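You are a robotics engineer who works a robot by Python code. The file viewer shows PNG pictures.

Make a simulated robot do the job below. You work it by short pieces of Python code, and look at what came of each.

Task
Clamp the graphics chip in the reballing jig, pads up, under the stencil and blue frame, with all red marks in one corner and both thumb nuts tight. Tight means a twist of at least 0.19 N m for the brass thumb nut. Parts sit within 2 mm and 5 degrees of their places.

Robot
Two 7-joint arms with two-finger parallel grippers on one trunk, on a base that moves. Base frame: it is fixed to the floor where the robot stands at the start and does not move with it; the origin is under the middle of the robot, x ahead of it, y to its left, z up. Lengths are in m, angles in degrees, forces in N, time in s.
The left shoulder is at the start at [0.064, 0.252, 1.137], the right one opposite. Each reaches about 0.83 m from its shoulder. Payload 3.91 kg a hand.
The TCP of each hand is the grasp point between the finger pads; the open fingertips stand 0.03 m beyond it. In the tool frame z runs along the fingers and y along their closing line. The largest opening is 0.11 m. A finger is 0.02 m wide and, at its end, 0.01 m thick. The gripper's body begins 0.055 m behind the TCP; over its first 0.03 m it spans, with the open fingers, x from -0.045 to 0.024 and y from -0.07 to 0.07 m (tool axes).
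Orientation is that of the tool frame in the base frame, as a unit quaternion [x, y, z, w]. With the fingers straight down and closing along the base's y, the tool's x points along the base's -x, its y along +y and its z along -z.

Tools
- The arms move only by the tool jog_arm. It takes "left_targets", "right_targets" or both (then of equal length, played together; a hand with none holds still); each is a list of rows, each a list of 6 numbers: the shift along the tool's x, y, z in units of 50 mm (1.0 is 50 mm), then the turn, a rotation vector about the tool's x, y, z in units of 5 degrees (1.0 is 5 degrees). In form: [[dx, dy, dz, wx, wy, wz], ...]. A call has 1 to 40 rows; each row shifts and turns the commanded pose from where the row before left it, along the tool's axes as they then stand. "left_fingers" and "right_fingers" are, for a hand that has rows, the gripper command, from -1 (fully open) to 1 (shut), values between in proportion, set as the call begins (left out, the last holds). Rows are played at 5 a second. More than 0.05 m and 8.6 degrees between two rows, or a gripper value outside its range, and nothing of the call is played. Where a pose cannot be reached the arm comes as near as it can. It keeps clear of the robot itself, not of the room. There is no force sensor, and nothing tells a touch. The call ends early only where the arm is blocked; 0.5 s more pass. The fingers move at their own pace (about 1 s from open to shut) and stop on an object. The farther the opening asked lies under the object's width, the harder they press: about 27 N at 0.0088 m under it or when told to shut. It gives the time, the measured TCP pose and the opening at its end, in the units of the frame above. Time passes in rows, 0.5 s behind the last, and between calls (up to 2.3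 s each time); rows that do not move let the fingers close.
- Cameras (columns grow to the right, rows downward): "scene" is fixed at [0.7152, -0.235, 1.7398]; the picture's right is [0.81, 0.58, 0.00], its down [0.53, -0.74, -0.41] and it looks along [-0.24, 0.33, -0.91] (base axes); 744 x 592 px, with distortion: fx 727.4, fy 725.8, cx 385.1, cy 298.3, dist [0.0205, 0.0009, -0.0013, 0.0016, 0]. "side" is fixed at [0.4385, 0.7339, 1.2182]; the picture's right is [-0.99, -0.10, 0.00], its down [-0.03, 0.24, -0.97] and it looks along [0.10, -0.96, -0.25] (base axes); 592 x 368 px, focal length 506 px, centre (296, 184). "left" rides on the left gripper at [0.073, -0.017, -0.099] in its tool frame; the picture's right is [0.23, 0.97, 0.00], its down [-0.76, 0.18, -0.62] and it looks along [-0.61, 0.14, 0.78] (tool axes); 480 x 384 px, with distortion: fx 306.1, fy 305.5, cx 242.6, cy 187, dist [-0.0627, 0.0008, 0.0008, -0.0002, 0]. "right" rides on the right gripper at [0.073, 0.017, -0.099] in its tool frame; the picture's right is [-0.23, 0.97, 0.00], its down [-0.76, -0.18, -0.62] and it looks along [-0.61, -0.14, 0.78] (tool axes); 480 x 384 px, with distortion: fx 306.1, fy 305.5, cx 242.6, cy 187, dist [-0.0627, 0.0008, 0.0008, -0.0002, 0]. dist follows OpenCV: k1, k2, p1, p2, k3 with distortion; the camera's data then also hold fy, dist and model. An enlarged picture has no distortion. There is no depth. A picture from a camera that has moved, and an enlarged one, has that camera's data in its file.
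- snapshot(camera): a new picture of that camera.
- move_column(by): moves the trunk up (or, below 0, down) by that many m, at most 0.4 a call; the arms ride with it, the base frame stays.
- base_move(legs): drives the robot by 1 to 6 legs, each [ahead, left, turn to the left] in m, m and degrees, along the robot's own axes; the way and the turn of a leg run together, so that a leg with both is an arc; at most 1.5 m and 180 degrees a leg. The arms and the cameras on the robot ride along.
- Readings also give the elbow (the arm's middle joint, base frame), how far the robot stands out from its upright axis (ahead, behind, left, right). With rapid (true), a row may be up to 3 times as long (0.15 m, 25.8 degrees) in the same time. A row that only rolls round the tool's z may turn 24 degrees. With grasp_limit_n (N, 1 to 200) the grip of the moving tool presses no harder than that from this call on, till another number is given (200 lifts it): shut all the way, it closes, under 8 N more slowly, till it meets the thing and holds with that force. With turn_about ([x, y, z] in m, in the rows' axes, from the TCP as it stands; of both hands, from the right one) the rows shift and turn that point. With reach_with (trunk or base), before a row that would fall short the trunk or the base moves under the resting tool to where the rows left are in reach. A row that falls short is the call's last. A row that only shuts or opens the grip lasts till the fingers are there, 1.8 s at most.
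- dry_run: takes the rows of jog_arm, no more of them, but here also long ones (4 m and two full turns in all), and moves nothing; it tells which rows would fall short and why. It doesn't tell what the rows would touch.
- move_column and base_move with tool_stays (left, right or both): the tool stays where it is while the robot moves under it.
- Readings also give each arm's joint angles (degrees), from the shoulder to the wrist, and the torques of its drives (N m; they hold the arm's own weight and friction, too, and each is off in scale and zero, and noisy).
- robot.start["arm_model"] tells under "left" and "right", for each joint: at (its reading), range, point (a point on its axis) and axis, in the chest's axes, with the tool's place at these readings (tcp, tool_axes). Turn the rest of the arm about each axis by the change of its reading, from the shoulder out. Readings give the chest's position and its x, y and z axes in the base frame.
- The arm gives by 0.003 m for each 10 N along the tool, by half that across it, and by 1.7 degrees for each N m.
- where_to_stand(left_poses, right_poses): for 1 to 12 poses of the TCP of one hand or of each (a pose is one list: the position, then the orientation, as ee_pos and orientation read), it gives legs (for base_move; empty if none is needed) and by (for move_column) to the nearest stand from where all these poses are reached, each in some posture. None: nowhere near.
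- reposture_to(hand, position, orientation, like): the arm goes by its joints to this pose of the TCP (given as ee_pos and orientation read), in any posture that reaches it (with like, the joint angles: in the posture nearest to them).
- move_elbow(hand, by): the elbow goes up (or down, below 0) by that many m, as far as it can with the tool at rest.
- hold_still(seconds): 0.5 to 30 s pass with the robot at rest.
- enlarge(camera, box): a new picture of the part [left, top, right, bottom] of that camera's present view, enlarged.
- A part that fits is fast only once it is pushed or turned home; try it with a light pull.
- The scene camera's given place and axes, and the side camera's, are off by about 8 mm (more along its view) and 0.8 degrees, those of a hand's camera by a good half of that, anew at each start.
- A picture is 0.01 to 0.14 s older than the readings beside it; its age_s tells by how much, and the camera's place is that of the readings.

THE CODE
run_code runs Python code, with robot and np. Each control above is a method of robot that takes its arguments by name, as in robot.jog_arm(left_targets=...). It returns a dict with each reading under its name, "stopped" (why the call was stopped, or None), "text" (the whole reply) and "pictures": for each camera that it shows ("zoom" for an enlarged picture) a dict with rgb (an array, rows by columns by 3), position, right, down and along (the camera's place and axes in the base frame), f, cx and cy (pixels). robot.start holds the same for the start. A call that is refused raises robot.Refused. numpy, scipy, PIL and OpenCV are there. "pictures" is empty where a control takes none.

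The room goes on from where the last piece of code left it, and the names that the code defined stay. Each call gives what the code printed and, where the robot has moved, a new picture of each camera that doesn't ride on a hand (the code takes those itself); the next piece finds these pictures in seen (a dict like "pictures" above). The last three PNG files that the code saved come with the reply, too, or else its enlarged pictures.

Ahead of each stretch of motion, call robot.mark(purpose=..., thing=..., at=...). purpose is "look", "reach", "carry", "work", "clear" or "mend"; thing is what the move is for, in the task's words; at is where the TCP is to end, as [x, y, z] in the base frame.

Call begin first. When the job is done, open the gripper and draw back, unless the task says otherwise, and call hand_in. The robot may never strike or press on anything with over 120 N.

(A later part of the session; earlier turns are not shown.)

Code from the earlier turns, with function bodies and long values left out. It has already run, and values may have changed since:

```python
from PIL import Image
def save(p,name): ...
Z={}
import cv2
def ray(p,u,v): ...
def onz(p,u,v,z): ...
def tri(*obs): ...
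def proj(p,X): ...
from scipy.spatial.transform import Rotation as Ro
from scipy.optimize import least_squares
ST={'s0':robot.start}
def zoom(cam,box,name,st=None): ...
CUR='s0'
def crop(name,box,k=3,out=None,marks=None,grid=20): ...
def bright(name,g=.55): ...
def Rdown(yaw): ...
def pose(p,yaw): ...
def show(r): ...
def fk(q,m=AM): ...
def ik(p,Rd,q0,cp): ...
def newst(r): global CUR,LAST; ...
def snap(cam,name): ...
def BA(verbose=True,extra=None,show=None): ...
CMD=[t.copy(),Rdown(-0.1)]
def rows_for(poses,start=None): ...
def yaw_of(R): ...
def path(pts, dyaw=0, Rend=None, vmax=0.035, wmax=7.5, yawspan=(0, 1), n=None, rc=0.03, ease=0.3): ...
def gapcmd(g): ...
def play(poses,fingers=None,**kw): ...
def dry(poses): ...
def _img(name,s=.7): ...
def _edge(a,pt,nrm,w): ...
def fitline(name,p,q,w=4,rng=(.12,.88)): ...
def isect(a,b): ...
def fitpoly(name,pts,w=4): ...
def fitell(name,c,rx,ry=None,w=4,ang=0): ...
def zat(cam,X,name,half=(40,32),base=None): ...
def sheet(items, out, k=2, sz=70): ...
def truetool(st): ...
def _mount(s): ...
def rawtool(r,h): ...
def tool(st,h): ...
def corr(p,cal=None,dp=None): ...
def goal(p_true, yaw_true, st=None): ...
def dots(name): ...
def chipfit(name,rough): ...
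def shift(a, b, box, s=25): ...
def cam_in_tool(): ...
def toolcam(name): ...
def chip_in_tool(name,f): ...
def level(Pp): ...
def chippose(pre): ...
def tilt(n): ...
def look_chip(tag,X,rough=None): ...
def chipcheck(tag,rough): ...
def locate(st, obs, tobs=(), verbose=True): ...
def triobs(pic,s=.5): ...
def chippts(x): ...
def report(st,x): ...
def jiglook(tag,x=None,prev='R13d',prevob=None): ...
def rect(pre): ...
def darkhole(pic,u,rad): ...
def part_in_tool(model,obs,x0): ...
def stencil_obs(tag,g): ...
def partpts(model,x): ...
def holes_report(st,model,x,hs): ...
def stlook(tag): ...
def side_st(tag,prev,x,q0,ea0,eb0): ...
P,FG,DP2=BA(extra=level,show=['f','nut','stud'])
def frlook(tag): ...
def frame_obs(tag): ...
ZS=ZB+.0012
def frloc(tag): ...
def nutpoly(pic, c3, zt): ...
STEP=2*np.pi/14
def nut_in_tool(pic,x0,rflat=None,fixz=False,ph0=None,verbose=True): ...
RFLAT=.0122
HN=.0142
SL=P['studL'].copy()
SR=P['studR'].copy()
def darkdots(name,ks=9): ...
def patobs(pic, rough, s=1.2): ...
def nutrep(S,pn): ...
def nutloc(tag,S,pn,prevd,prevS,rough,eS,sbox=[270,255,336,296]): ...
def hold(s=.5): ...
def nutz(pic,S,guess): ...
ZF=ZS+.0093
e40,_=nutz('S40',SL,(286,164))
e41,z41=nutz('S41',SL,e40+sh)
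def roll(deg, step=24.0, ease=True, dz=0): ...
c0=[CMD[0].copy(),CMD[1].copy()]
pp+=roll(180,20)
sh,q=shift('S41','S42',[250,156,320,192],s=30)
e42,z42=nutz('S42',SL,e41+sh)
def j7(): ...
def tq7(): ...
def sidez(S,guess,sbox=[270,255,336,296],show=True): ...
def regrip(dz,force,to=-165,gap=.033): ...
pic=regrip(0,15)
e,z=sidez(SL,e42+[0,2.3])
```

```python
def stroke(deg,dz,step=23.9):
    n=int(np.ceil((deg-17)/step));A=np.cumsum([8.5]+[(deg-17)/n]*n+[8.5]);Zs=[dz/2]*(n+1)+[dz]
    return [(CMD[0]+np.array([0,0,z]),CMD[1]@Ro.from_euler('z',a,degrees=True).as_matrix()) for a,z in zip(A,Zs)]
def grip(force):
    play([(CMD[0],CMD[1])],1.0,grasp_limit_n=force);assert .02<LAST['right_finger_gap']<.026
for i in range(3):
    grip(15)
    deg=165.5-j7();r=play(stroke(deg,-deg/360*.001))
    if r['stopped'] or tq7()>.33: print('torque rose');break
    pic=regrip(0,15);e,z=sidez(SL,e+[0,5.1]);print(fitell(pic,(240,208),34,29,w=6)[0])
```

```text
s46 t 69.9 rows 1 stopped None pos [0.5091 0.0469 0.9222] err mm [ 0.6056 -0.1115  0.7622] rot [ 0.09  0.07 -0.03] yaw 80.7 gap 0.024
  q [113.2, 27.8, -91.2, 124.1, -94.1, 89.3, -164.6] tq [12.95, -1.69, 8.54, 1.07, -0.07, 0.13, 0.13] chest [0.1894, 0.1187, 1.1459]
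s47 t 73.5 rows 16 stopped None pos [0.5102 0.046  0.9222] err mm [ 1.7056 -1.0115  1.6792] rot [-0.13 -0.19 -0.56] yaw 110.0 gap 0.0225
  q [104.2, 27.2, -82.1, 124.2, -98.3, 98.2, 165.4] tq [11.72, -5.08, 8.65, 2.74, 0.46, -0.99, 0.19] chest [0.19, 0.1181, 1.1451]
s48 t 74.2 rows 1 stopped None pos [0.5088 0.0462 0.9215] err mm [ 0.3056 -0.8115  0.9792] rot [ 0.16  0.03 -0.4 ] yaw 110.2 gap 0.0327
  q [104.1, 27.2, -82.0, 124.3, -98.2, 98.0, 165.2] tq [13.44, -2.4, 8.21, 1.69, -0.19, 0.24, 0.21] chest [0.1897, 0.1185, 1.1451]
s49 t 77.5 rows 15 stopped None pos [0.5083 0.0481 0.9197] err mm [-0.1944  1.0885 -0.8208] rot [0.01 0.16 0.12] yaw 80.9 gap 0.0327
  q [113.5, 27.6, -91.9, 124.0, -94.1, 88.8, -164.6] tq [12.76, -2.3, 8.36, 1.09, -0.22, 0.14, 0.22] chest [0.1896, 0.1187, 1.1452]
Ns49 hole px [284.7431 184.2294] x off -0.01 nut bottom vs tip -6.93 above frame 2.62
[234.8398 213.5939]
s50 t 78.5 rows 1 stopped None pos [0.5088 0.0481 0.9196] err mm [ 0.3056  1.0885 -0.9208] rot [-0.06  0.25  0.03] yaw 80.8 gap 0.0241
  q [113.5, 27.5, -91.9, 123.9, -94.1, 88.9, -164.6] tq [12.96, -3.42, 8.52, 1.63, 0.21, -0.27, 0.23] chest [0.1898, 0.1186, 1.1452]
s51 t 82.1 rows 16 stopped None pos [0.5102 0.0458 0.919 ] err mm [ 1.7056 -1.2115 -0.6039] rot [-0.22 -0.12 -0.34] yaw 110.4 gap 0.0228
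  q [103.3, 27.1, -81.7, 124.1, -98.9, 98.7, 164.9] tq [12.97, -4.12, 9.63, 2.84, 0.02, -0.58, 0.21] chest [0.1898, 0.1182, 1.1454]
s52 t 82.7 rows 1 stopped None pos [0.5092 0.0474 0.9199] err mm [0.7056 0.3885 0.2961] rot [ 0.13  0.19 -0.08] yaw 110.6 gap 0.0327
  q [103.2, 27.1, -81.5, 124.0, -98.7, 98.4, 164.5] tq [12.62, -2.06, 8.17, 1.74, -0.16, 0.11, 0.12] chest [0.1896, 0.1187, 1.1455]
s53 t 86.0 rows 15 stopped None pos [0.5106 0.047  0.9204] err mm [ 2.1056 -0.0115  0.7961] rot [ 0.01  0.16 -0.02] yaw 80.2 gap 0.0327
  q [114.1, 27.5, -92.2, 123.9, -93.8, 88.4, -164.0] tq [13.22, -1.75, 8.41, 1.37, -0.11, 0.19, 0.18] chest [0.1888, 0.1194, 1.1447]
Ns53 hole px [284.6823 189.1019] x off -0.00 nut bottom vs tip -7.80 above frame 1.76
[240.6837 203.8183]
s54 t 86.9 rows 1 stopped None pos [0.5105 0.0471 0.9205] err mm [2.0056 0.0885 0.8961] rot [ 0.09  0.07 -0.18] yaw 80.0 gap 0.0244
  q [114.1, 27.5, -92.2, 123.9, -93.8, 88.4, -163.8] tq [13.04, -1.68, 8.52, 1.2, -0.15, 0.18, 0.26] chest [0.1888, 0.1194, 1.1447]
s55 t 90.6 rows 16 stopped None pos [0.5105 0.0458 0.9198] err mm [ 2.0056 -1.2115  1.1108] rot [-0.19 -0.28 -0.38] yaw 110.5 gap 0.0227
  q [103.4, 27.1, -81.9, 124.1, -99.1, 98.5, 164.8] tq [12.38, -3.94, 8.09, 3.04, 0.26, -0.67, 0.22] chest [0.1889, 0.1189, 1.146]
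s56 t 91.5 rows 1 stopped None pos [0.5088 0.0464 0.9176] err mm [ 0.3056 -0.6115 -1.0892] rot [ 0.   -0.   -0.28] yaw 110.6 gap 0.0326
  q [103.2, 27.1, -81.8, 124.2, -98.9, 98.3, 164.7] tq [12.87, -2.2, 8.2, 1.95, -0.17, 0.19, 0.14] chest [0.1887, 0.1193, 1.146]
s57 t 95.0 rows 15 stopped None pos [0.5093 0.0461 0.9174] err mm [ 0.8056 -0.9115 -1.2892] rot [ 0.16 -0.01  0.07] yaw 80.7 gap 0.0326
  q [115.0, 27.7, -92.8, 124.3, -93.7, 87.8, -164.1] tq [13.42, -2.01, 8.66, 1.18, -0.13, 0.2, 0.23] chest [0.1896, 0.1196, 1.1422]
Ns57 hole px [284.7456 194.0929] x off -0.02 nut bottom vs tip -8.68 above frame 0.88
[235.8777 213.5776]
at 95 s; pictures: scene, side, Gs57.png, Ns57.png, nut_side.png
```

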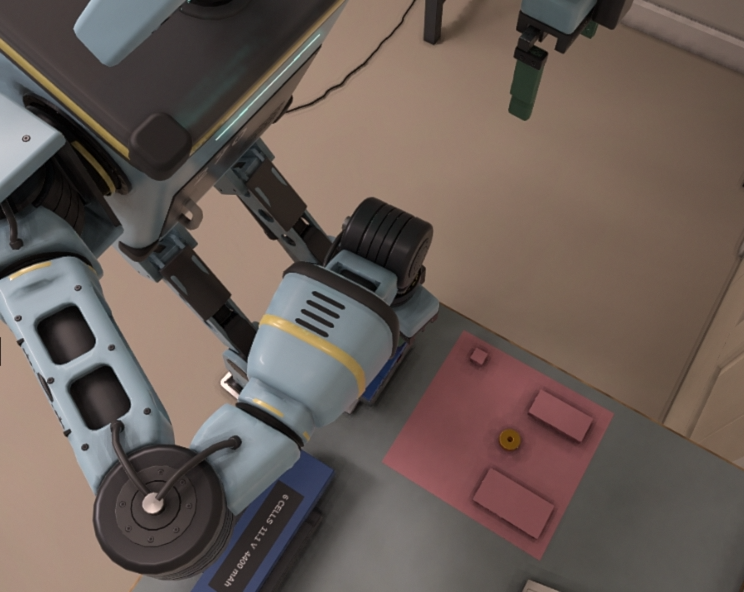

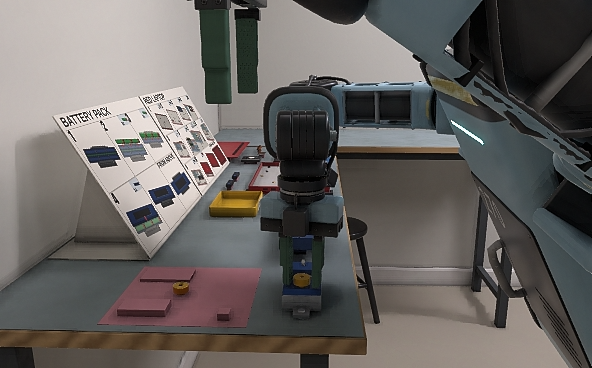

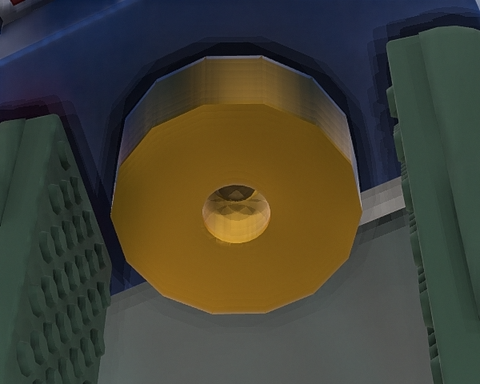

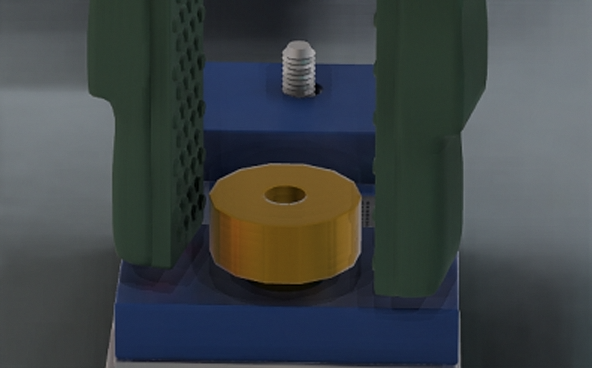

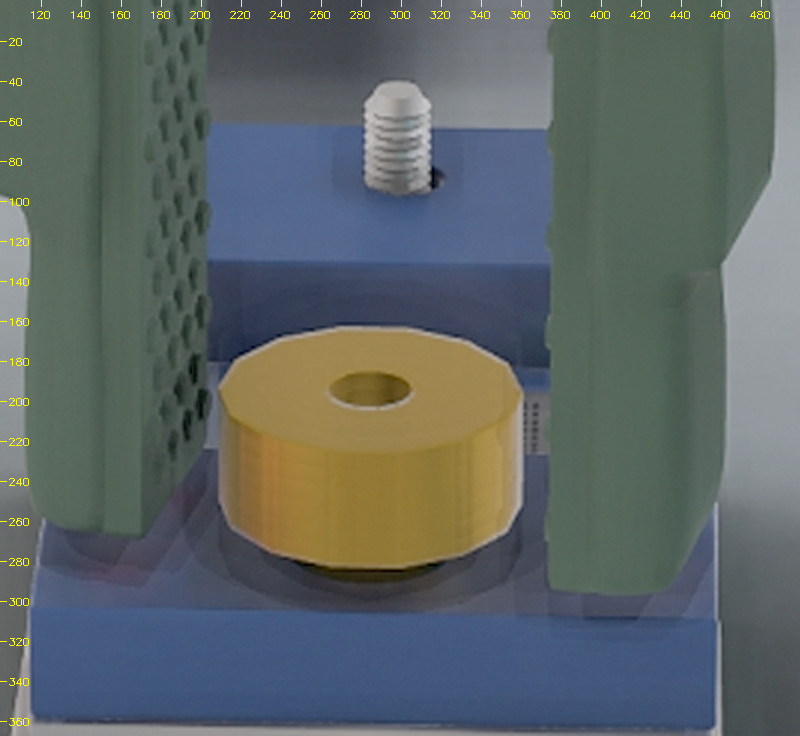

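```python
grip(15)
TQ=[]
def turn(deg,dz=None):
    dz=-deg/360*.001 if dz is None else dz
    pp=stroke(deg,dz,20) if deg>17.5 else [(CMD[0]+np.array([0,0,dz*a]),CMD[1]@Ro.from_euler('z',deg*a,degrees=True).as_matrix()) for a in np.arange(1,int(np.ceil(deg/8.5))+1)/int(np.ceil(deg/8.5))]
    r=play(pp);zoom('right',[190,108,290,188],'T'+CUR);TQ.append((CUR,j7(),tq7()));return r
for deg in(165,55,55,54):
    r=turn(min(deg,166-j7()))
    if r['stopped'] or abs(tq7()-.19)>.11: break
print(TQ)
Image.fromarray(np.hstack([Z['T'+s]['rgb'][20:340,90:390] for s,_,_ in TQ])).save('turns.png')
zoom('side',[270,255,336,296],'N'+CUR)
```

```text
s58 t 95.8 rows 1 stopped None pos [0.5094 0.0466 0.9195] err mm [ 0.9056 -0.4115  0.8108] rot [ 0.16 -0.01 -0.26] yaw 80.3 gap 0.0243
  q [114.9, 27.7, -92.8, 124.3, -93.7, 87.8, -163.9] tq [12.75, -1.63, 8.47, 1.16, -0.12, 0.16, 0.12] chest [0.1895, 0.1195, 1.1424]
s59 t 98.2 rows 10 stopped None pos [0.5101 0.0464 0.9178] err mm [ 1.6056 -0.6115 -0.4308] rot [ 0.08  0.08 -0.25] yaw -84.6 gap 0.0228
  q [110.0, 27.5, -88.2, 124.0, -95.8, 92.1, 0.7] tq [11.95, -1.47, 7.76, 1.16, -0.21, 0.34, 0.31] chest [0.1906, 0.1191, 1.1446]
[('s59', 0.7, 0.31)]
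at 98 s; pictures: scene, side, Ts59.png, turns.png, Ns59.png
```

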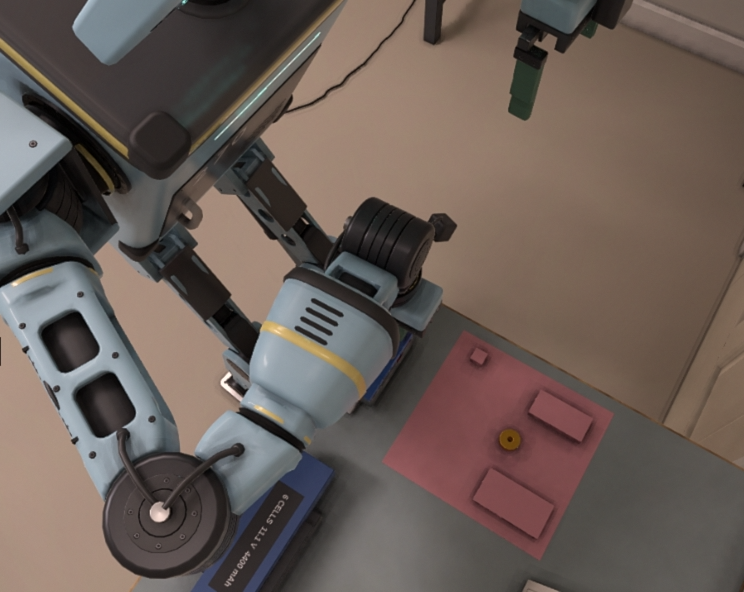

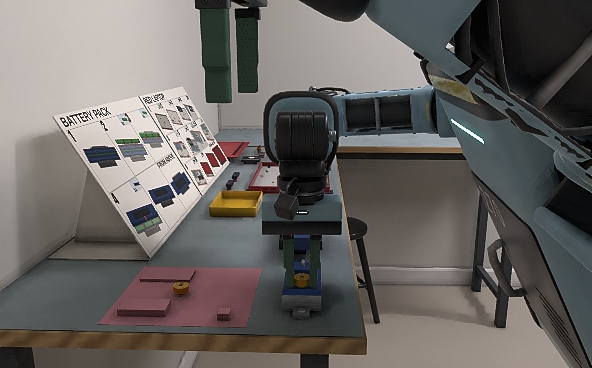

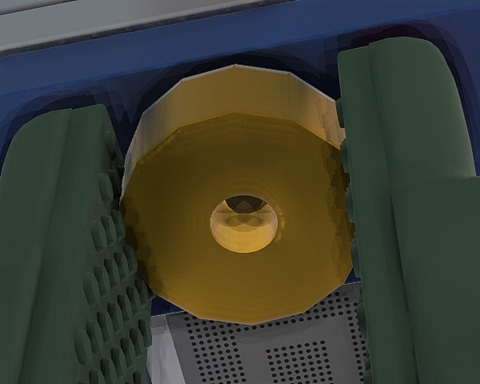

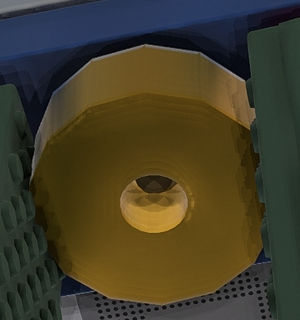

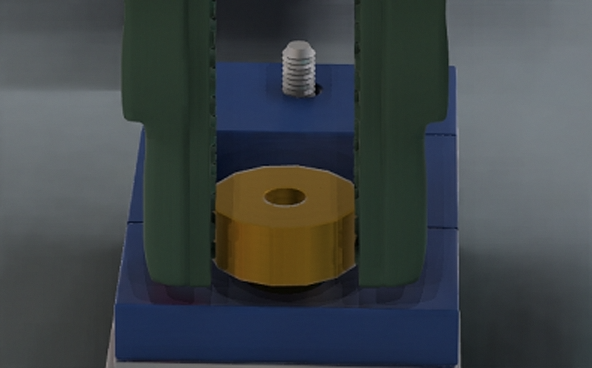

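```python
e,z=nutz('Ns59',SL,e+[0,2.5])
for i in range(2): hold(.5)
idle=[ST[k]['right_joint torques'][6] for k in ST if k not in('s59','s60','s61')];print(np.mean(idle),np.std(idle),len(idle))
```

```text
Ns59 hole px [284.748  196.1622] x off -0.02 nut bottom vs tip -9.05 above frame 0.51
s60 t 98.7 [0.5101, 0.0464, 0.9178] [110.0, 27.6, -88.2, 124.0, -95.8, 92.2, 0.8] [12.35, -1.5, 7.66, 1.47, -0.16, 0.25, 0.28] 0.0227
s61 t 99.2 [0.5101, 0.0464, 0.9178] [110.0, 27.6, -88.2, 124.0, -95.8, 92.2, 0.8] [12.34, -1.39, 7.65, 1.5, -0.16, 0.21, 0.22] 0.0227
0.18135593220338986 0.037842565358925606 59
at 99 s; pictures: scene, side
```

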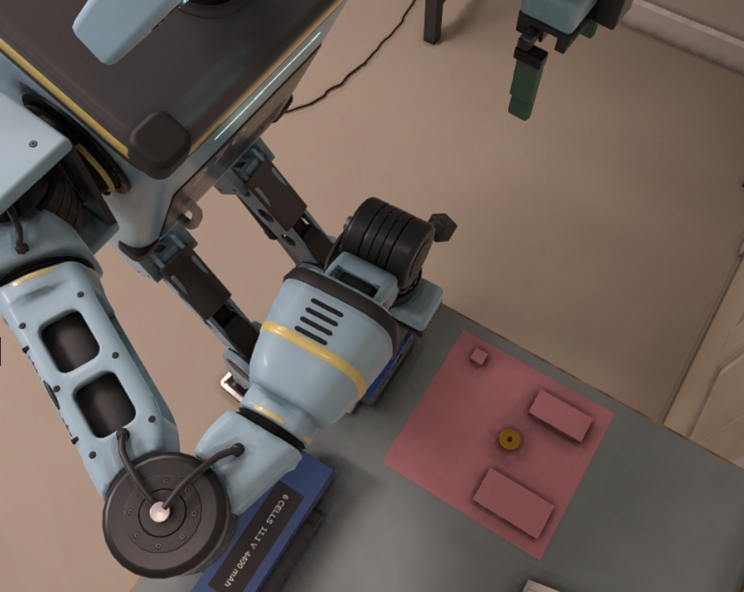

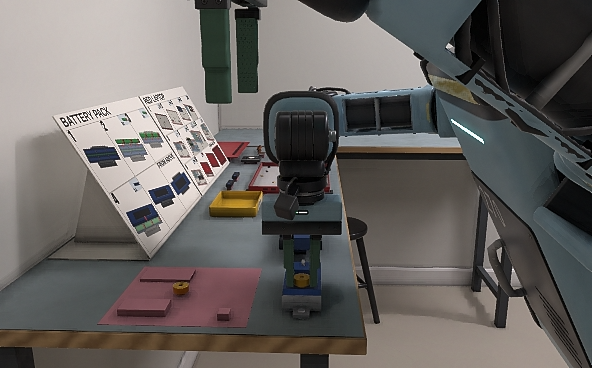

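```python
def nut2_in_tool(pic,hguess=(241,212),z0=.0195,verbose=True):
    q=toolcam(pic);a=_img(pic)
    img=np.asarray(Z[pic]['rgb']).astype(float);m=((img[...,0]>1.5*img[...,2])&(img[...,0]>img[...,1])&(img[...,1]>1.15*img[...,2])).astype(np.uint8)
    m=cv2.morphologyEx(m,cv2.MORPH_OPEN,np.ones((5,5),np.uint8));cs=cv2.findContours(m,cv2.RETR_EXTERNAL,cv2.CHAIN_APPROX_NONE)[0];c=max(cs,key=cv2.contourArea)[:,0]
    b=c[c[:,1]>=c[:,1].max()-25];hg=(b[:,0].mean()-.5,c[:,1].max()-100.5)
    h=fitell(pic,hg,33.7,28.7,w=6);o,d=ray(q,*h[0]);x=o+d*(z0-o[2])/d[2]
    TH=np.radians(np.arange(128,240,1.))
    def out(p):
        r=RFLAT/np.cos((TH-p[3]+STEP/2)%STEP-STEP/2);return np.c_[p[0]+r*np.cos(TH),p[1]+r*np.sin(TH),np.full(len(TH),p[2])]
    def pr(X):
        X=X-q['position'];zz=X@q['along'];return np.c_[q['cx']+q['f']*(X@q['right'])/zz,q['cy']+q['f']*(X@q['down'])/zz]
    U=pr(out(np.r_[x,0]));Nn=(U-h[0])/np.linalg.norm(U-h[0],axis=1)[:,None];E=np.array([_edge(a,u,n,7)[0] for u,n in zip(U,Nn)]);best=None
    for ph in np.arange(4)*STEP/4:
        def res(p):
            X=np.array([o_+d_*(p[2]-o_[2])/d_[2] for o_,d_ in RY])-p[:3];th=np.arctan2(X[:,1],X[:,0]);r=np.hypot(X[:,0],X[:,1])
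            return np.r_[(r-RFLAT/np.cos((th-p[3]+STEP/2)%STEP-STEP/2))*1e4,(pr(p[None,:3])[0]-h[0])*2,(p[2]-z0)/.004]
        RY=[ray(q,*e_) for e_ in E]
        s=least_squares(res,np.r_[x,ph],x_scale=[.001,.001,.001,.1],loss='soft_l1',f_scale=.5)
        if best is None or s.cost<best.cost: best=s
    p=best.x;wrap=lambda a:(a+180/14)%(360/14)-180/14
    rel=wrap(np.degrees(p[3])-90);t,R,g=rawtool(ST[Z[pic]['st']],'right');wp=wrap(-yaw_of(R)+rel)
    if verbose: print(pic,'hole',h[0].round(1),'in tool',(p[:3]*1e3).round(2),'angle in grip %.1f'%rel,'world angle (cw, mod 25.7) %.1f'%wp,'cost %.1f'%best.cost)
    return p,rel,wp
for pic in('R35n','R41n','R42n','Gs45','Gs49','Gs53','Gs57','Ts59'): nut2_in_tool(pic)
grip(200);zoom('right',[190,108,290,188],'T'+CUR);nut2_in_tool('T'+CUR)
r=turn(12);nut2_in_tool('T'+CUR);e,z=sidez(SL,e)
```

```text
R35n hole [240.8 207.3] in tool [ 0.31  0.01 20.15] angle in grip 0.1 world angle (cw, mod 25.7) -9.3 cost 1.0
R41n hole [239.4 201.6] in tool [ 0.54 -0.05 20.93] angle in grip 4.2 world angle (cw, mod 25.7) 3.5 cost 7.4
R42n hole [241.3 206.7] in tool [ 0.22  0.02 20.44] angle in grip 8.1 world angle (cw, mod 25.7) 7.7 cost 16.3
Gs45 hole [238.4 209.4] in tool [-0.05 -0.34 20.48] angle in grip 4.2 world angle (cw, mod 25.7) 0.6 cost 1.0
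Gs49 hole [234.8 213.7] in tool [ 0.64 -0.53 18.66] angle in grip 12.5 world angle (cw, mod 25.7) 8.8 cost 1.0
Gs53 hole [240.7 203.8] in tool [ 0.89  0.12 19.85] angle in grip -7.7 world angle (cw, mod 25.7) -10.7 cost 1.0
Gs57 hole [235.9 213.6] in tool [ 0.26 -0.5  19.29] angle in grip -0.3 world angle (cw, mod 25.7) -3.8 cost 0.7
Ts59 hole [243.4 223.6] in tool [-1.04 -0.03 19.2 ] angle in grip 9.3 world angle (cw, mod 25.7) -8.9 cost 17.1
s62 t 99.6 rows 1 stopped None pos [0.5101 0.0464 0.9178] err mm [ 1.6056 -0.6115 -0.4308] rot [ 0.08  0.08 -0.25] yaw -84.6 gap 0.0223
  q [110.0, 27.6, -88.2, 124.1, -95.8, 92.1, 0.8] tq [12.17, -1.53, 7.2, 1.95, 0.09, 0.42, 0.07] chest [0.1908, 0.1194, 1.1446]
Ts62 hole [243.5 223.6] in tool [-1.19 -0.06 19.4 ] angle in grip 9.2 world angle (cw, mod 25.7) -9.0 cost 17.3
s63 t 100.4 rows 2 stopped None pos [0.5103 0.0464 0.9178] err mm [ 1.8056 -0.6115 -0.3975] rot [ 0.09  0.08 -0.09] yaw -96.5 gap 0.0222
  q [109.4, 27.6, -87.6, 124.0, -96.1, 92.6, 12.4] tq [12.72, -0.22, 8.26, 1.5, -0.25, 0.6, 0.34] chest [0.1905, 0.1195, 1.1446]
Ts63 hole [243.4 223.6] in tool [-0.76  0.04 18.81] angle in grip 9.8 world angle (cw, mod 25.7) 3.4 cost 17.0
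Ns63 hole px [284.7358 196.2378] x off -0.01 nut bottom vs tip -9.06 above frame 0.50
at 100 s; pictures: scene, side, Ts63.png, Ns63.png, nut_side.png
```

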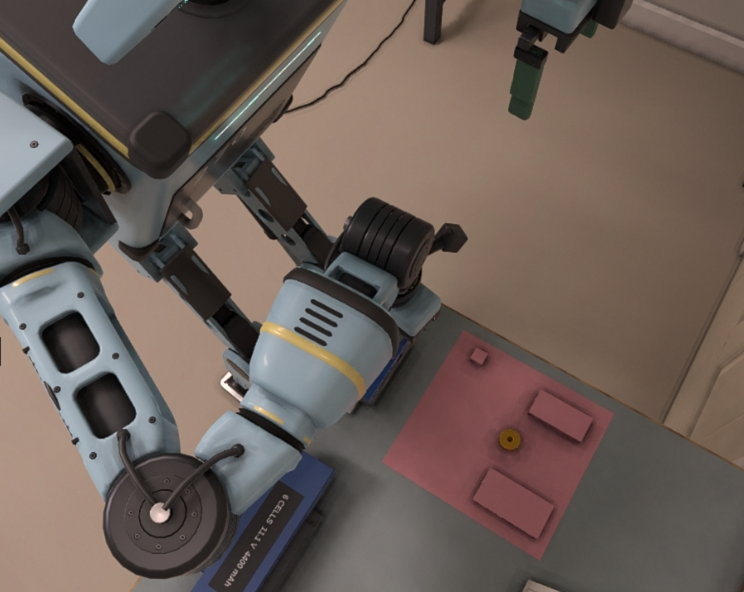

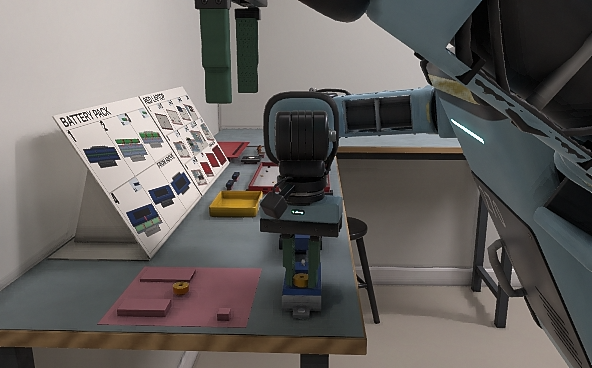

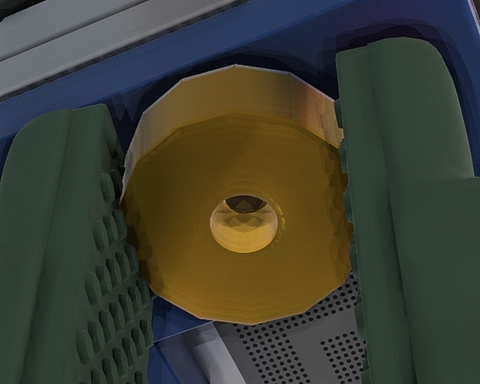

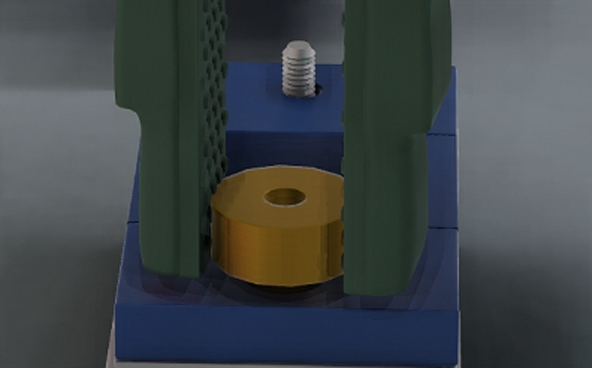

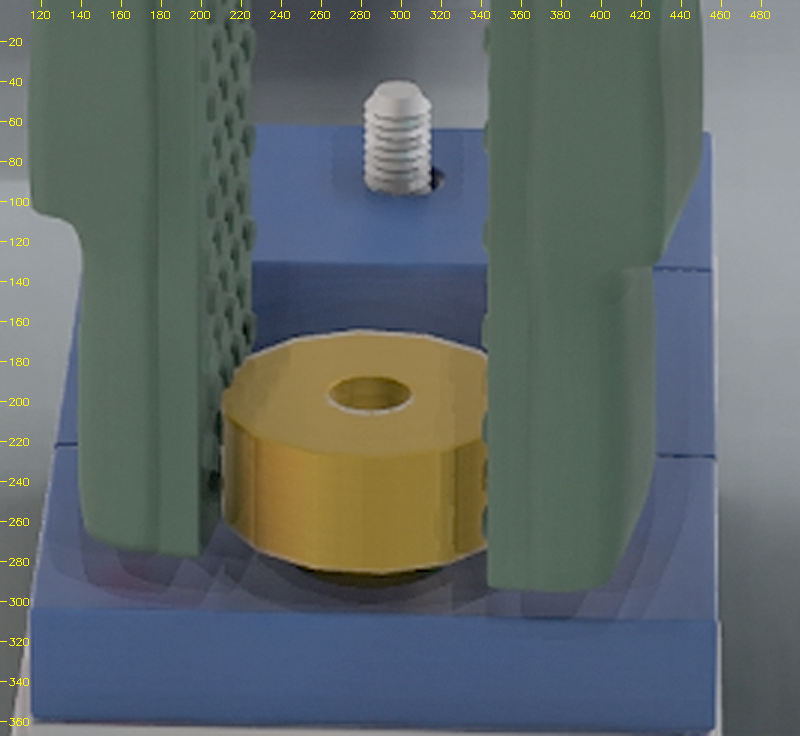

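```python
for i in range(4):
    r=turn(12);nut2_in_tool('T'+CUR)
    if r['stopped'] or tq7()>.47: break
e,z=sidez(SL,e);print(TQ)
```

```text
s64 t 101.3 rows 2 stopped None pos [0.5105 0.0463 0.9178] err mm [ 2.0056 -0.7115 -0.3642] rot [ 0.16 -0.03 -0.15] yaw -108.6 gap 0.0222
  q [108.9, 27.6, -87.1, 124.1, -96.4, 93.2, 24.5] tq [12.86, -1.83, 8.62, 2.14, 0.31, 0.56, 0.35] chest [0.1911, 0.1193, 1.1446]
Ts64 hole [243.5 223.5] in tool [-1.   -0.02 19.14] angle in grip 9.7 world angle (cw, mod 25.7) -10.3 cost 9.5
s65 t 102.0 rows 2 stopped None pos [0.5096 0.0469 0.918 ] err mm [ 1.1056 -0.1115 -0.1308] rot [ 0.16 -0.04  0.15] yaw -120.3 gap 0.0222
  q [108.3, 27.6, -86.5, 124.1, -96.7, 93.7, 36.2] tq [12.92, -1.34, 8.77, 2.18, 0.18, 0.58, 0.35] chest [0.1911, 0.1193, 1.1446]
Ts65 hole [243.4 223.5] in tool [-1.03 -0.03 19.18] angle in grip 9.4 world angle (cw, mod 25.7) 1.1 cost 3.1
s66 t 102.7 rows 2 stopped None pos [0.5097 0.0467 0.9179] err mm [ 1.2056 -0.3115 -0.1975] rot [ 0.05 -0.1  -0.06] yaw -132.5 gap 0.0222
  q [108.3, 27.6, -86.8, 124.1, -96.8, 93.5, 48.3] tq [12.88, -1.5, 8.83, 2.02, 0.21, 0.47, 0.37] chest [0.1892, 0.1192, 1.1456]
Ts66 hole [243.5 223.6] in tool [-1.09 -0.04 19.26] angle in grip 9.4 world angle (cw, mod 25.7) -12.4 cost 2.7
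s67 t 103.4 rows 2 stopped None pos [0.5098 0.0466 0.9179] err mm [ 1.3056 -0.4115 -0.1642] rot [ 0.07 -0.22 -0.07] yaw -144.5 gap 0.0222
  q [107.7, 27.6, -86.1, 124.1, -97.1, 94.1, 60.2] tq [12.86, -1.62, 8.56, 2.02, 0.25, 0.76, 0.38] chest [0.1892, 0.1192, 1.1456]
Ts67 hole [243.4 223.6] in tool [-1.1  -0.05 19.28] angle in grip 9.5 world angle (cw, mod 25.7) -0.4 cost 2.8
Ns67 hole px [285.1805 196.9312] x off -0.09 nut bottom vs tip -9.18 above frame 0.38
[('s59', 0.7, 0.31), ('s63', 12.4, 0.34), ('s64', 24.5, 0.35), ('s65', 36.2, 0.35), ('s66', 48.3, 0.37), ('s67', 60.2, 0.38)]
at 103 s; pictures: scene, side, Ts67.png, Ns67.png, nut_side.png
```

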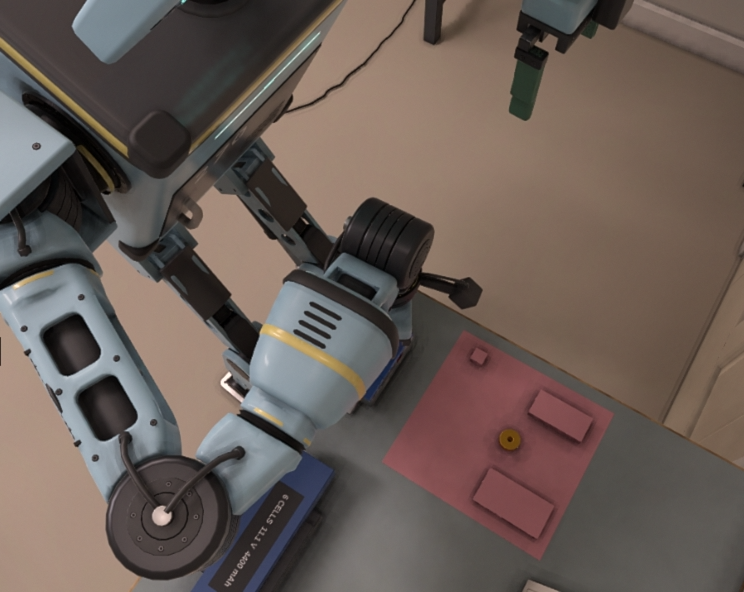

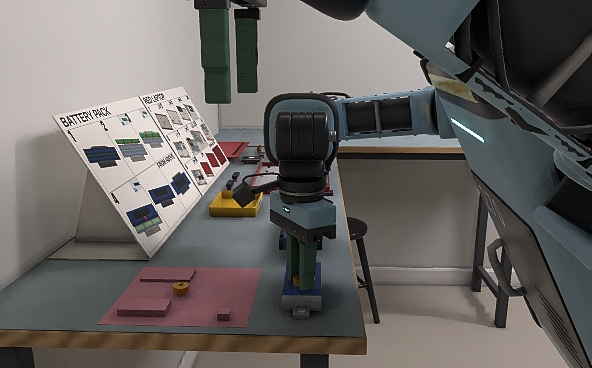

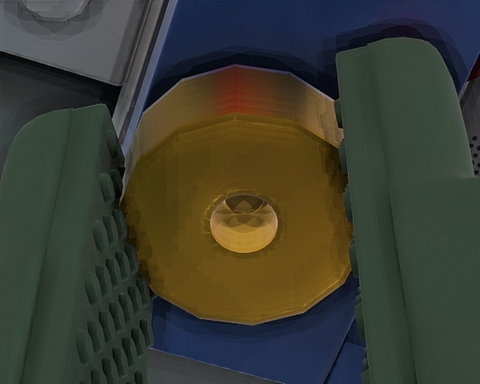

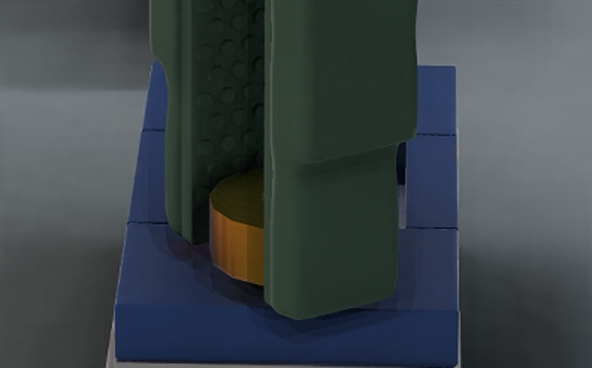

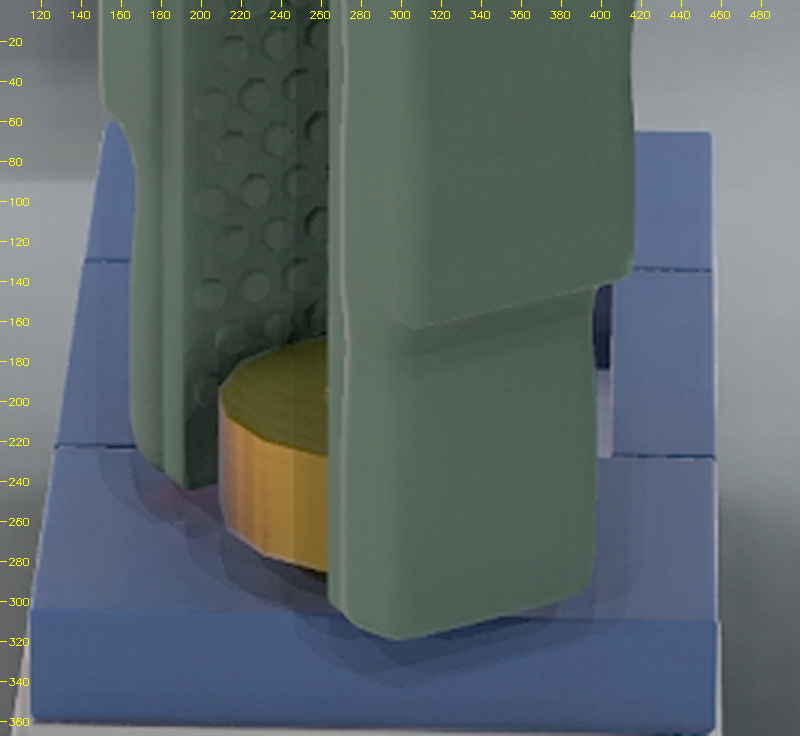

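```python
for a,b in(('Ns45','Ns57'),('Ns45','Ns59'),('Ns45','Ns67')): print(b,'frame near',shift(a,b,[105,315,150,366],s=6),'far',shift(a,b,[440,55,470,80],s=6) if 0 else '')
for i in range(5):
    r=turn(min(20,166-j7()));nut2_in_tool('T'+CUR)
    if r['stopped'] or tq7()>.50 or j7()>163: break
print(TQ)
zoom('side',[270,255,336,296],'N'+CUR)
```

```text
Ns57 frame near (array([0.0007, 0.0089]), np.float32(0.998805)) far 
Ns59 frame near (array([-0.0018,  0.2465]), np.float32(0.99465084)) far 
Ns67 frame near (array([-0.0224,  0.4161]), np.float32(0.990642)) far 
s68 t 104.3 rows 3 stopped None pos [0.5118 0.0468 0.9172] err mm [ 3.3056 -0.2115 -0.8086] rot [ 0.03 -0.23  0.03] yaw -164.4 gap 0.0223
  q [106.6, 27.5, -85.1, 124.2, -97.7, 95.2, 80.1] tq [12.75, -2.05, 8.97, 2.65, 0.45, 0.08, 0.43] chest [0.1893, 0.1189, 1.1456]
Ts68 hole [243.6 221.6] in tool [-0.97 -0.01 19.13] angle in grip 9.2 world angle (cw, mod 25.7) -6.4 cost 10.3
s69 t 105.2 rows 3 stopped None pos [0.5119 0.0465 0.9172] err mm [ 3.4056 -0.5115 -0.7531] rot [-0.12 -0.11  0.16] yaw 175.8 gap 0.0223
  q [105.9, 27.4, -84.8, 124.0, -98.0, 95.7, 99.7] tq [12.54, -2.23, 8.76, 2.81, 0.47, 0.21, 0.45] chest [0.19, 0.1188, 1.1459]
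Ts69 hole [243.4 221.5] in tool [-2.33 -0.22 21.07] angle in grip 9.4 world angle (cw, mod 25.7) -12.1 cost 60.6
s70 t 106.1 rows 3 stopped None pos [0.5104 0.0463 0.918 ] err mm [ 1.9056 -0.7115  0.1025] rot [-0.16 -0.2   0.16] yaw 155.8 gap 0.0223
  q [104.7, 27.4, -83.6, 124.1, -98.6, 96.7, 119.5] tq [12.55, -2.35, 8.87, 2.76, 0.4, 0.3, 0.5] chest [0.19, 0.1188, 1.1459]
Ts70 hole [243.2 222.5] in tool [-0.58  0.06 18.71] angle in grip 8.9 world angle (cw, mod 25.7) 7.4 cost 17.4
s71 t 107.1 rows 3 stopped None pos [0.5102 0.0461 0.918 ] err mm [ 1.7056 -0.9115  0.1581] rot [-0.09 -0.21  0.46] yaw 136.1 gap 0.0223
  q [104.4, 27.4, -83.2, 124.1, -98.6, 97.1, 139.3] tq [12.94, -3.22, 9.37, 1.96, -0.07, -0.28, 0.56] chest [0.1899, 0.1186, 1.1457]
Ts71 hole [243.1 222.6] in tool [-0.71  0.02 18.92] angle in grip 8.2 world angle (cw, mod 25.7) 0.7 cost 9.8
[('s59', 0.7, 0.31), ('s63', 12.4, 0.34), ('s64', 24.5, 0.35), ('s65', 36.2, 0.35), ('s66', 48.3, 0.37), ('s67', 60.2, 0.38), ('s68', 80.1, 0.43), ('s69', 99.7, 0.45), ('s70', 119.5, 0.5), ('s71', 139.3, 0.56)]
at 107 s; pictures: scene, side, Ts70.png, Ts71.png, Ns71.png
```

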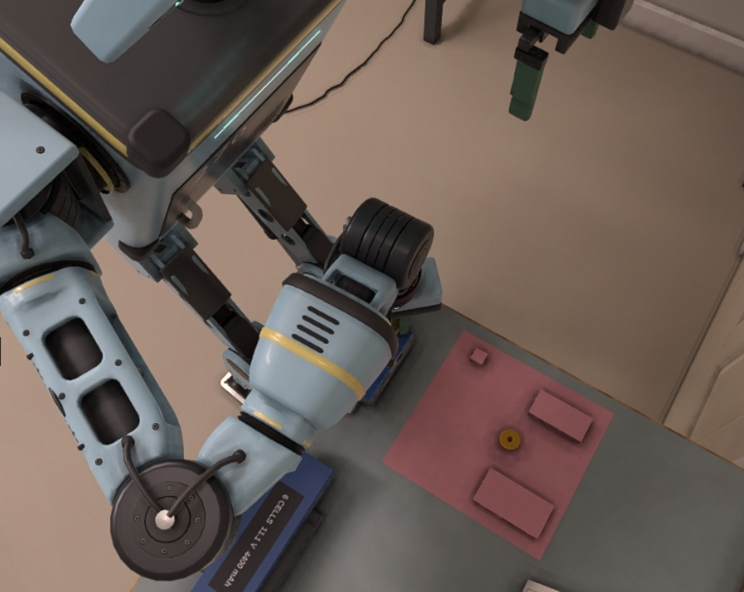

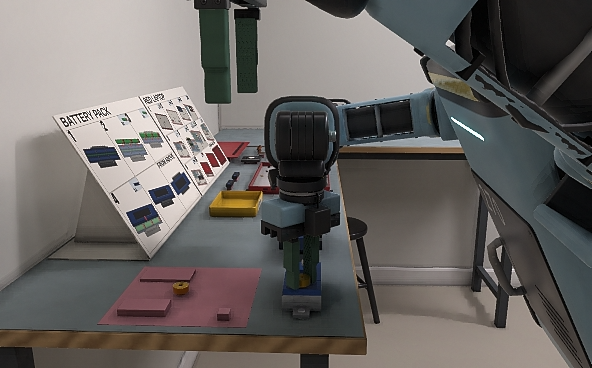

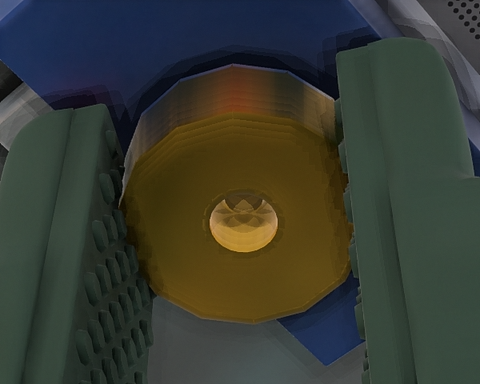

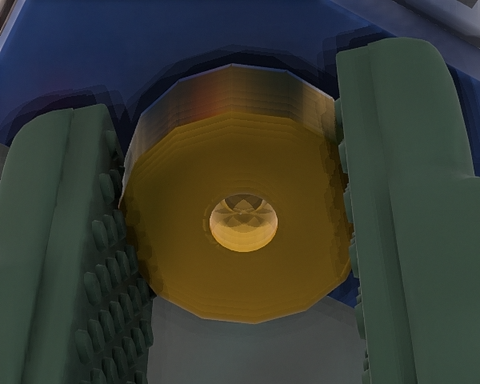

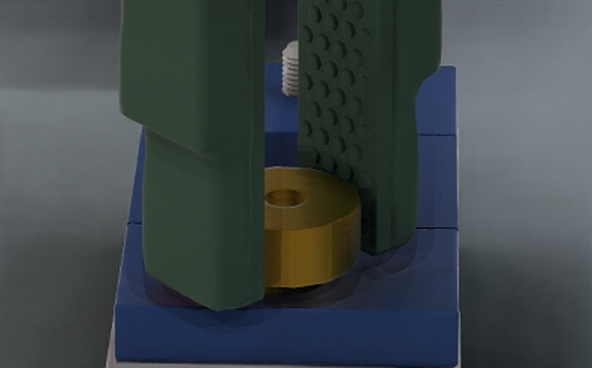

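```python
robot.mark(purpose="clear",thing="first thumb nut",at=[0.5096,0.0467,0.955])
r=play([(CMD[0],CMD[1])],gapcmd(.038))
zoom('right',[190,108,290,188],'G'+CUR);nut2_in_tool('G'+CUR)
N2=P['nut2'].copy();pg=np.array([N2[0]-.0012,N2[1]+.0005,N2[2]-.009+.03-.0005])
dy=(39.4-yaw_of(CMD[1]))%360;print(dy)
pp=path([[CMD[0][0],CMD[0][1],.965],[pg[0],pg[1],.95],pg],dyaw=dy,Rend=Rdown(39.6),yawspan=(.06,.86),vmax=.03,wmax=22,rc=.03)
d=robot.dry_run(right_targets=rows_for(pp));print(len(pp),d['text'])
if 'every row is in reach' in d['text'] and r['right_finger_gap']>.035:
    robot.mark(purpose="reach",thing="second thumb nut",at=[float(a) for a in pg])
    r=play(pp,rapid=True)
    snap('right','R73');zoom('right',[190,108,290,188],'R73n');zoom('scene',[311,311,435,409],'C73');e1z,z=sidez(SL,(284.7,198.5))
```

```text
s72 t 107.7 rows 1 stopped None pos [0.5093 0.0467 0.92  ] err mm [ 0.8056 -0.3115  2.1581] rot [-0.09 -0.21 -0.16] yaw 135.4 gap 0.0383
  q [104.5, 27.2, -83.1, 124.0, -98.5, 97.2, 140.0] tq [13.07, -2.19, 8.44, 1.97, -0.19, 0.18, 0.24] chest [0.1878, 0.1198, 1.1467]
Gs72 hole [242.6 205. ] in tool [ 0.52  0.25 20.18] angle in grip 7.9 world angle (cw, mod 25.7) 1.0 cost 1.2
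263.8000000000002
20 every row is in reach
s73 t 112.1 rows 20 stopped None pos [0.7028 0.0212 0.8854] err mm [ 0.6906 -0.8156  0.9897] rot [-0.29  0.14 -0.34] yaw 39.3 gap 0.0383
  q [107.8, 21.5, -87.3, 81.6, -98.2, 88.5, -159.7] tq [16.72, -1.41, 8.7, 1.58, -0.24, 0.09, 0.13] chest [0.1879, 0.1197, 1.1468]
Ns73 hole px [284.7412 197.6279] x off -0.01 nut bottom vs tip -9.31 above frame 0.25
at 112 s; pictures: scene, side, C73.png, Ns73.png, nut_side.png
```

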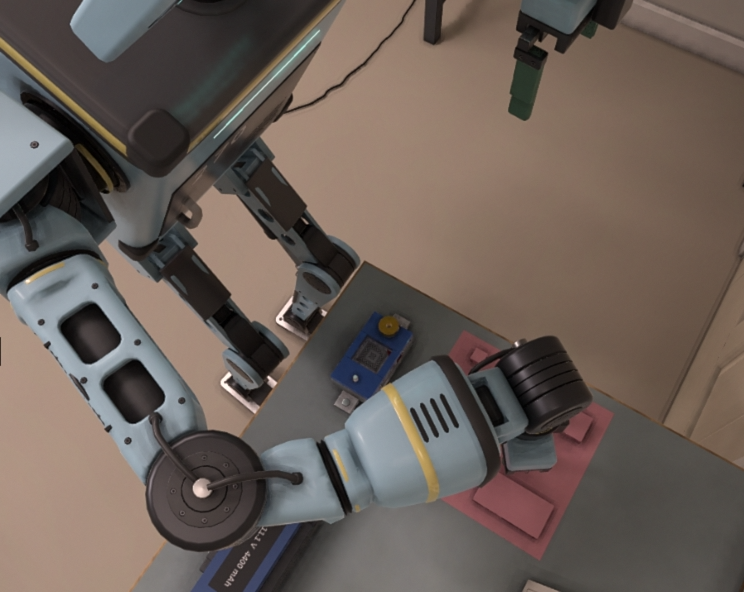

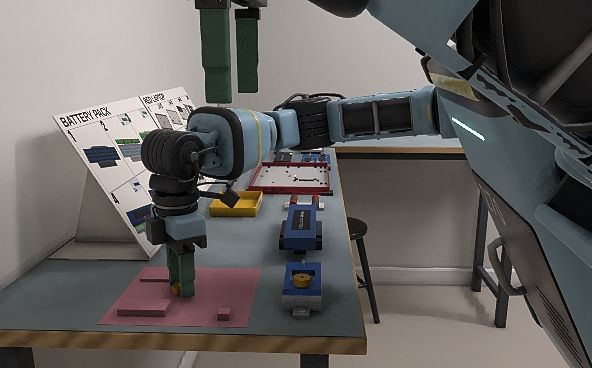

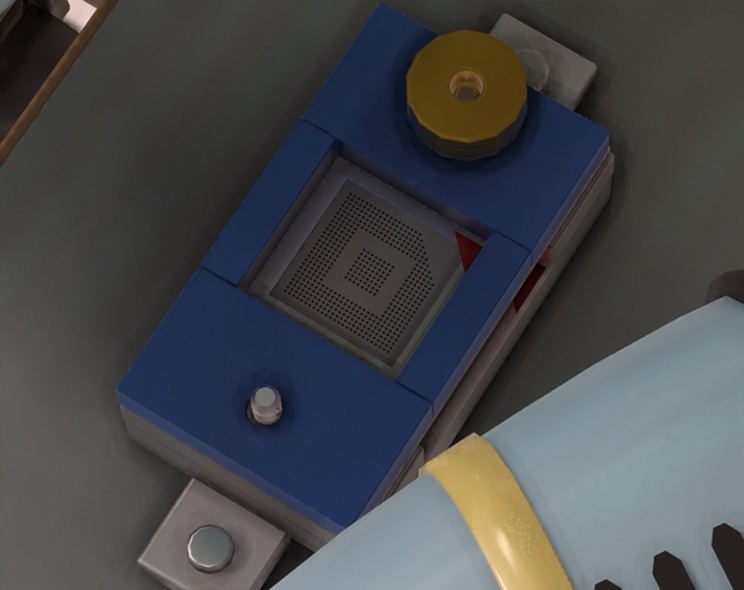

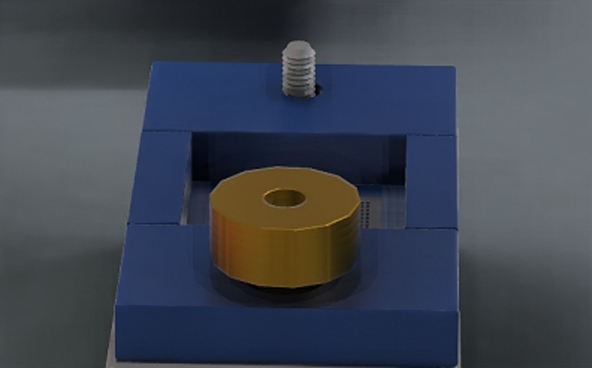

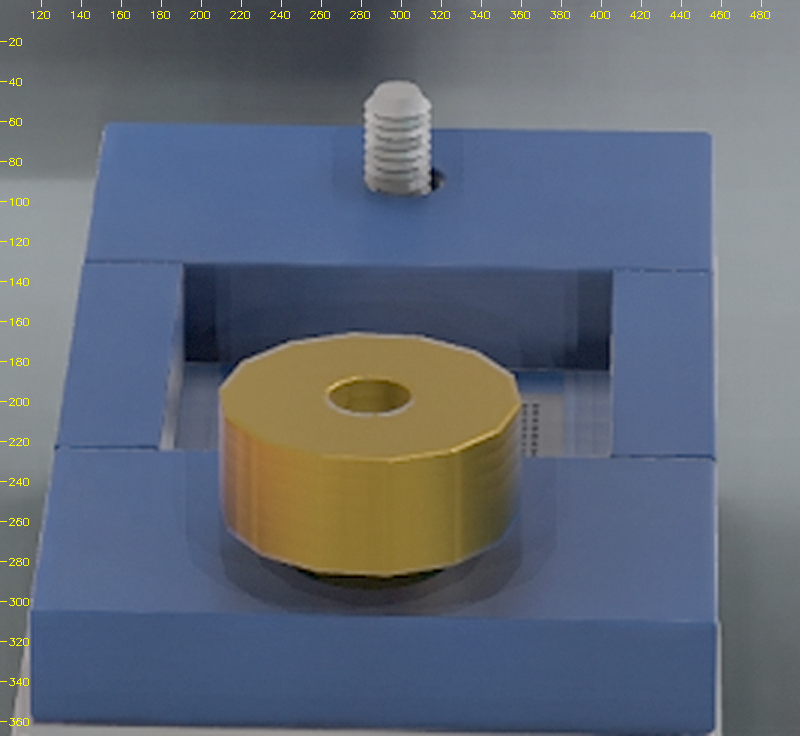

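```python
A73=nutpoly('C73',np.r_[SL[:2],z],z)
print('pattern moved px',shift('C26','C73',[320,220,420,320],s=8))
p,rel,wp=nut2_in_tool('R73n',z0=.0215)
r=play([(CMD[0]+CMD[1]@np.array([p[0],p[1],(p[2]-.0208)]),CMD[1])],1.0,grasp_limit_n=15)
zoom('right',[190,108,290,188],'R74n');pn,rel,wp=nut2_in_tool('R74n',z0=.0205)
assert .022<r['right_finger_gap']<.025 and np.hypot(*pn[:2])<.002
Rg=Rdown(73);pg=np.array([SR[0]-.0012,SR[1]+.0002,SR[2]+.0025+HN])-Rg@pn[:3];print(pg)
robot.mark(purpose="carry",thing="second thumb nut",at=[float(SR[0]),float(SR[1]),float(pg[2]-.007)])
pp=path([[CMD[0][0],CMD[0][1],.95],[pg[0],pg[1],.95],pg],Rend=Rg,yawspan=(.15,.85),vmax=.028,wmax=7.5,rc=.025)
d=robot.dry_run(right_targets=rows_for(pp));print(len(pp),d['text'])
SB=[270,244,336,285]
if 'every row is in reach' in d['text']:
    r=play(pp)
    snap('right','R75');zoom('right',[190,108,290,188],'R75n');zoom('right',[140,30,340,190],'R75d');zoom('side',SB,'S75');bright('S75',.6)
    nut2_in_tool('R75n',z0=pn[2]);bright('R75d',.6);crop('R75dB',[0,0,480,384],2);crop('S75B',[100,0,500,368],2)
```

```text
C73 r 12.276398735170375 centre off [-0.0034  0.0787] amp 0.12274191343574571 flat normal 12.009980432922148
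pattern moved px (array([0.0018, 0.1059]), np.float32(0.96694064))
R73n hole [241.5 217.6] in tool [-1.61 -0.36 21.27] angle in grip -0.1 world angle (cw, mod 25.7) 12.1 cost 1.6
s74 t 113.3 rows 1 stopped None pos [0.7033 0.0219 0.8839] err mm [-0.2793 -0.8708 -0.039 ] rot [-0.03 -0.25 -0.23] yaw 39.4 gap 0.0243
  q [107.7, 21.5, -87.2, 81.5, -98.5, 88.2, -159.7] tq [17.2, -1.26, 8.85, 1.89, -0.24, 0.09, 0.21] chest [0.188, 0.1197, 1.1468]
R74n hole [241.  206.4] in tool [ 0.06 -0.01 20.69] angle in grip -0.1 world angle (cw, mod 25.7) 12.0 cost 1.1
[ 0.513  -0.0288  0.9307]
13 every row is in reach
s75 t 116.4 rows 13 stopped None pos [ 0.5132 -0.0275  0.9321] err mm [0.1767 1.2645 1.4404] rot [-0.02 -0.16 -0.25] yaw 72.8 gap 0.0243
  q [109.9, 41.8, -85.3, 130.2, -94.0, 93.4, -164.9] tq [12.15, -1.02, 8.13, 1.39, -0.24, 0.15, 0.21] chest [0.1891, 0.1185, 1.1462]
R75n hole [241.1 206.3] in tool [ 0.06 -0.01 20.69] angle in grip -0.1 world angle (cw, mod 25.7) 4.2 cost 1.5
at 116 s; pictures: scene, side, S75.png, R75dB_c.png, S75B_c.png
```

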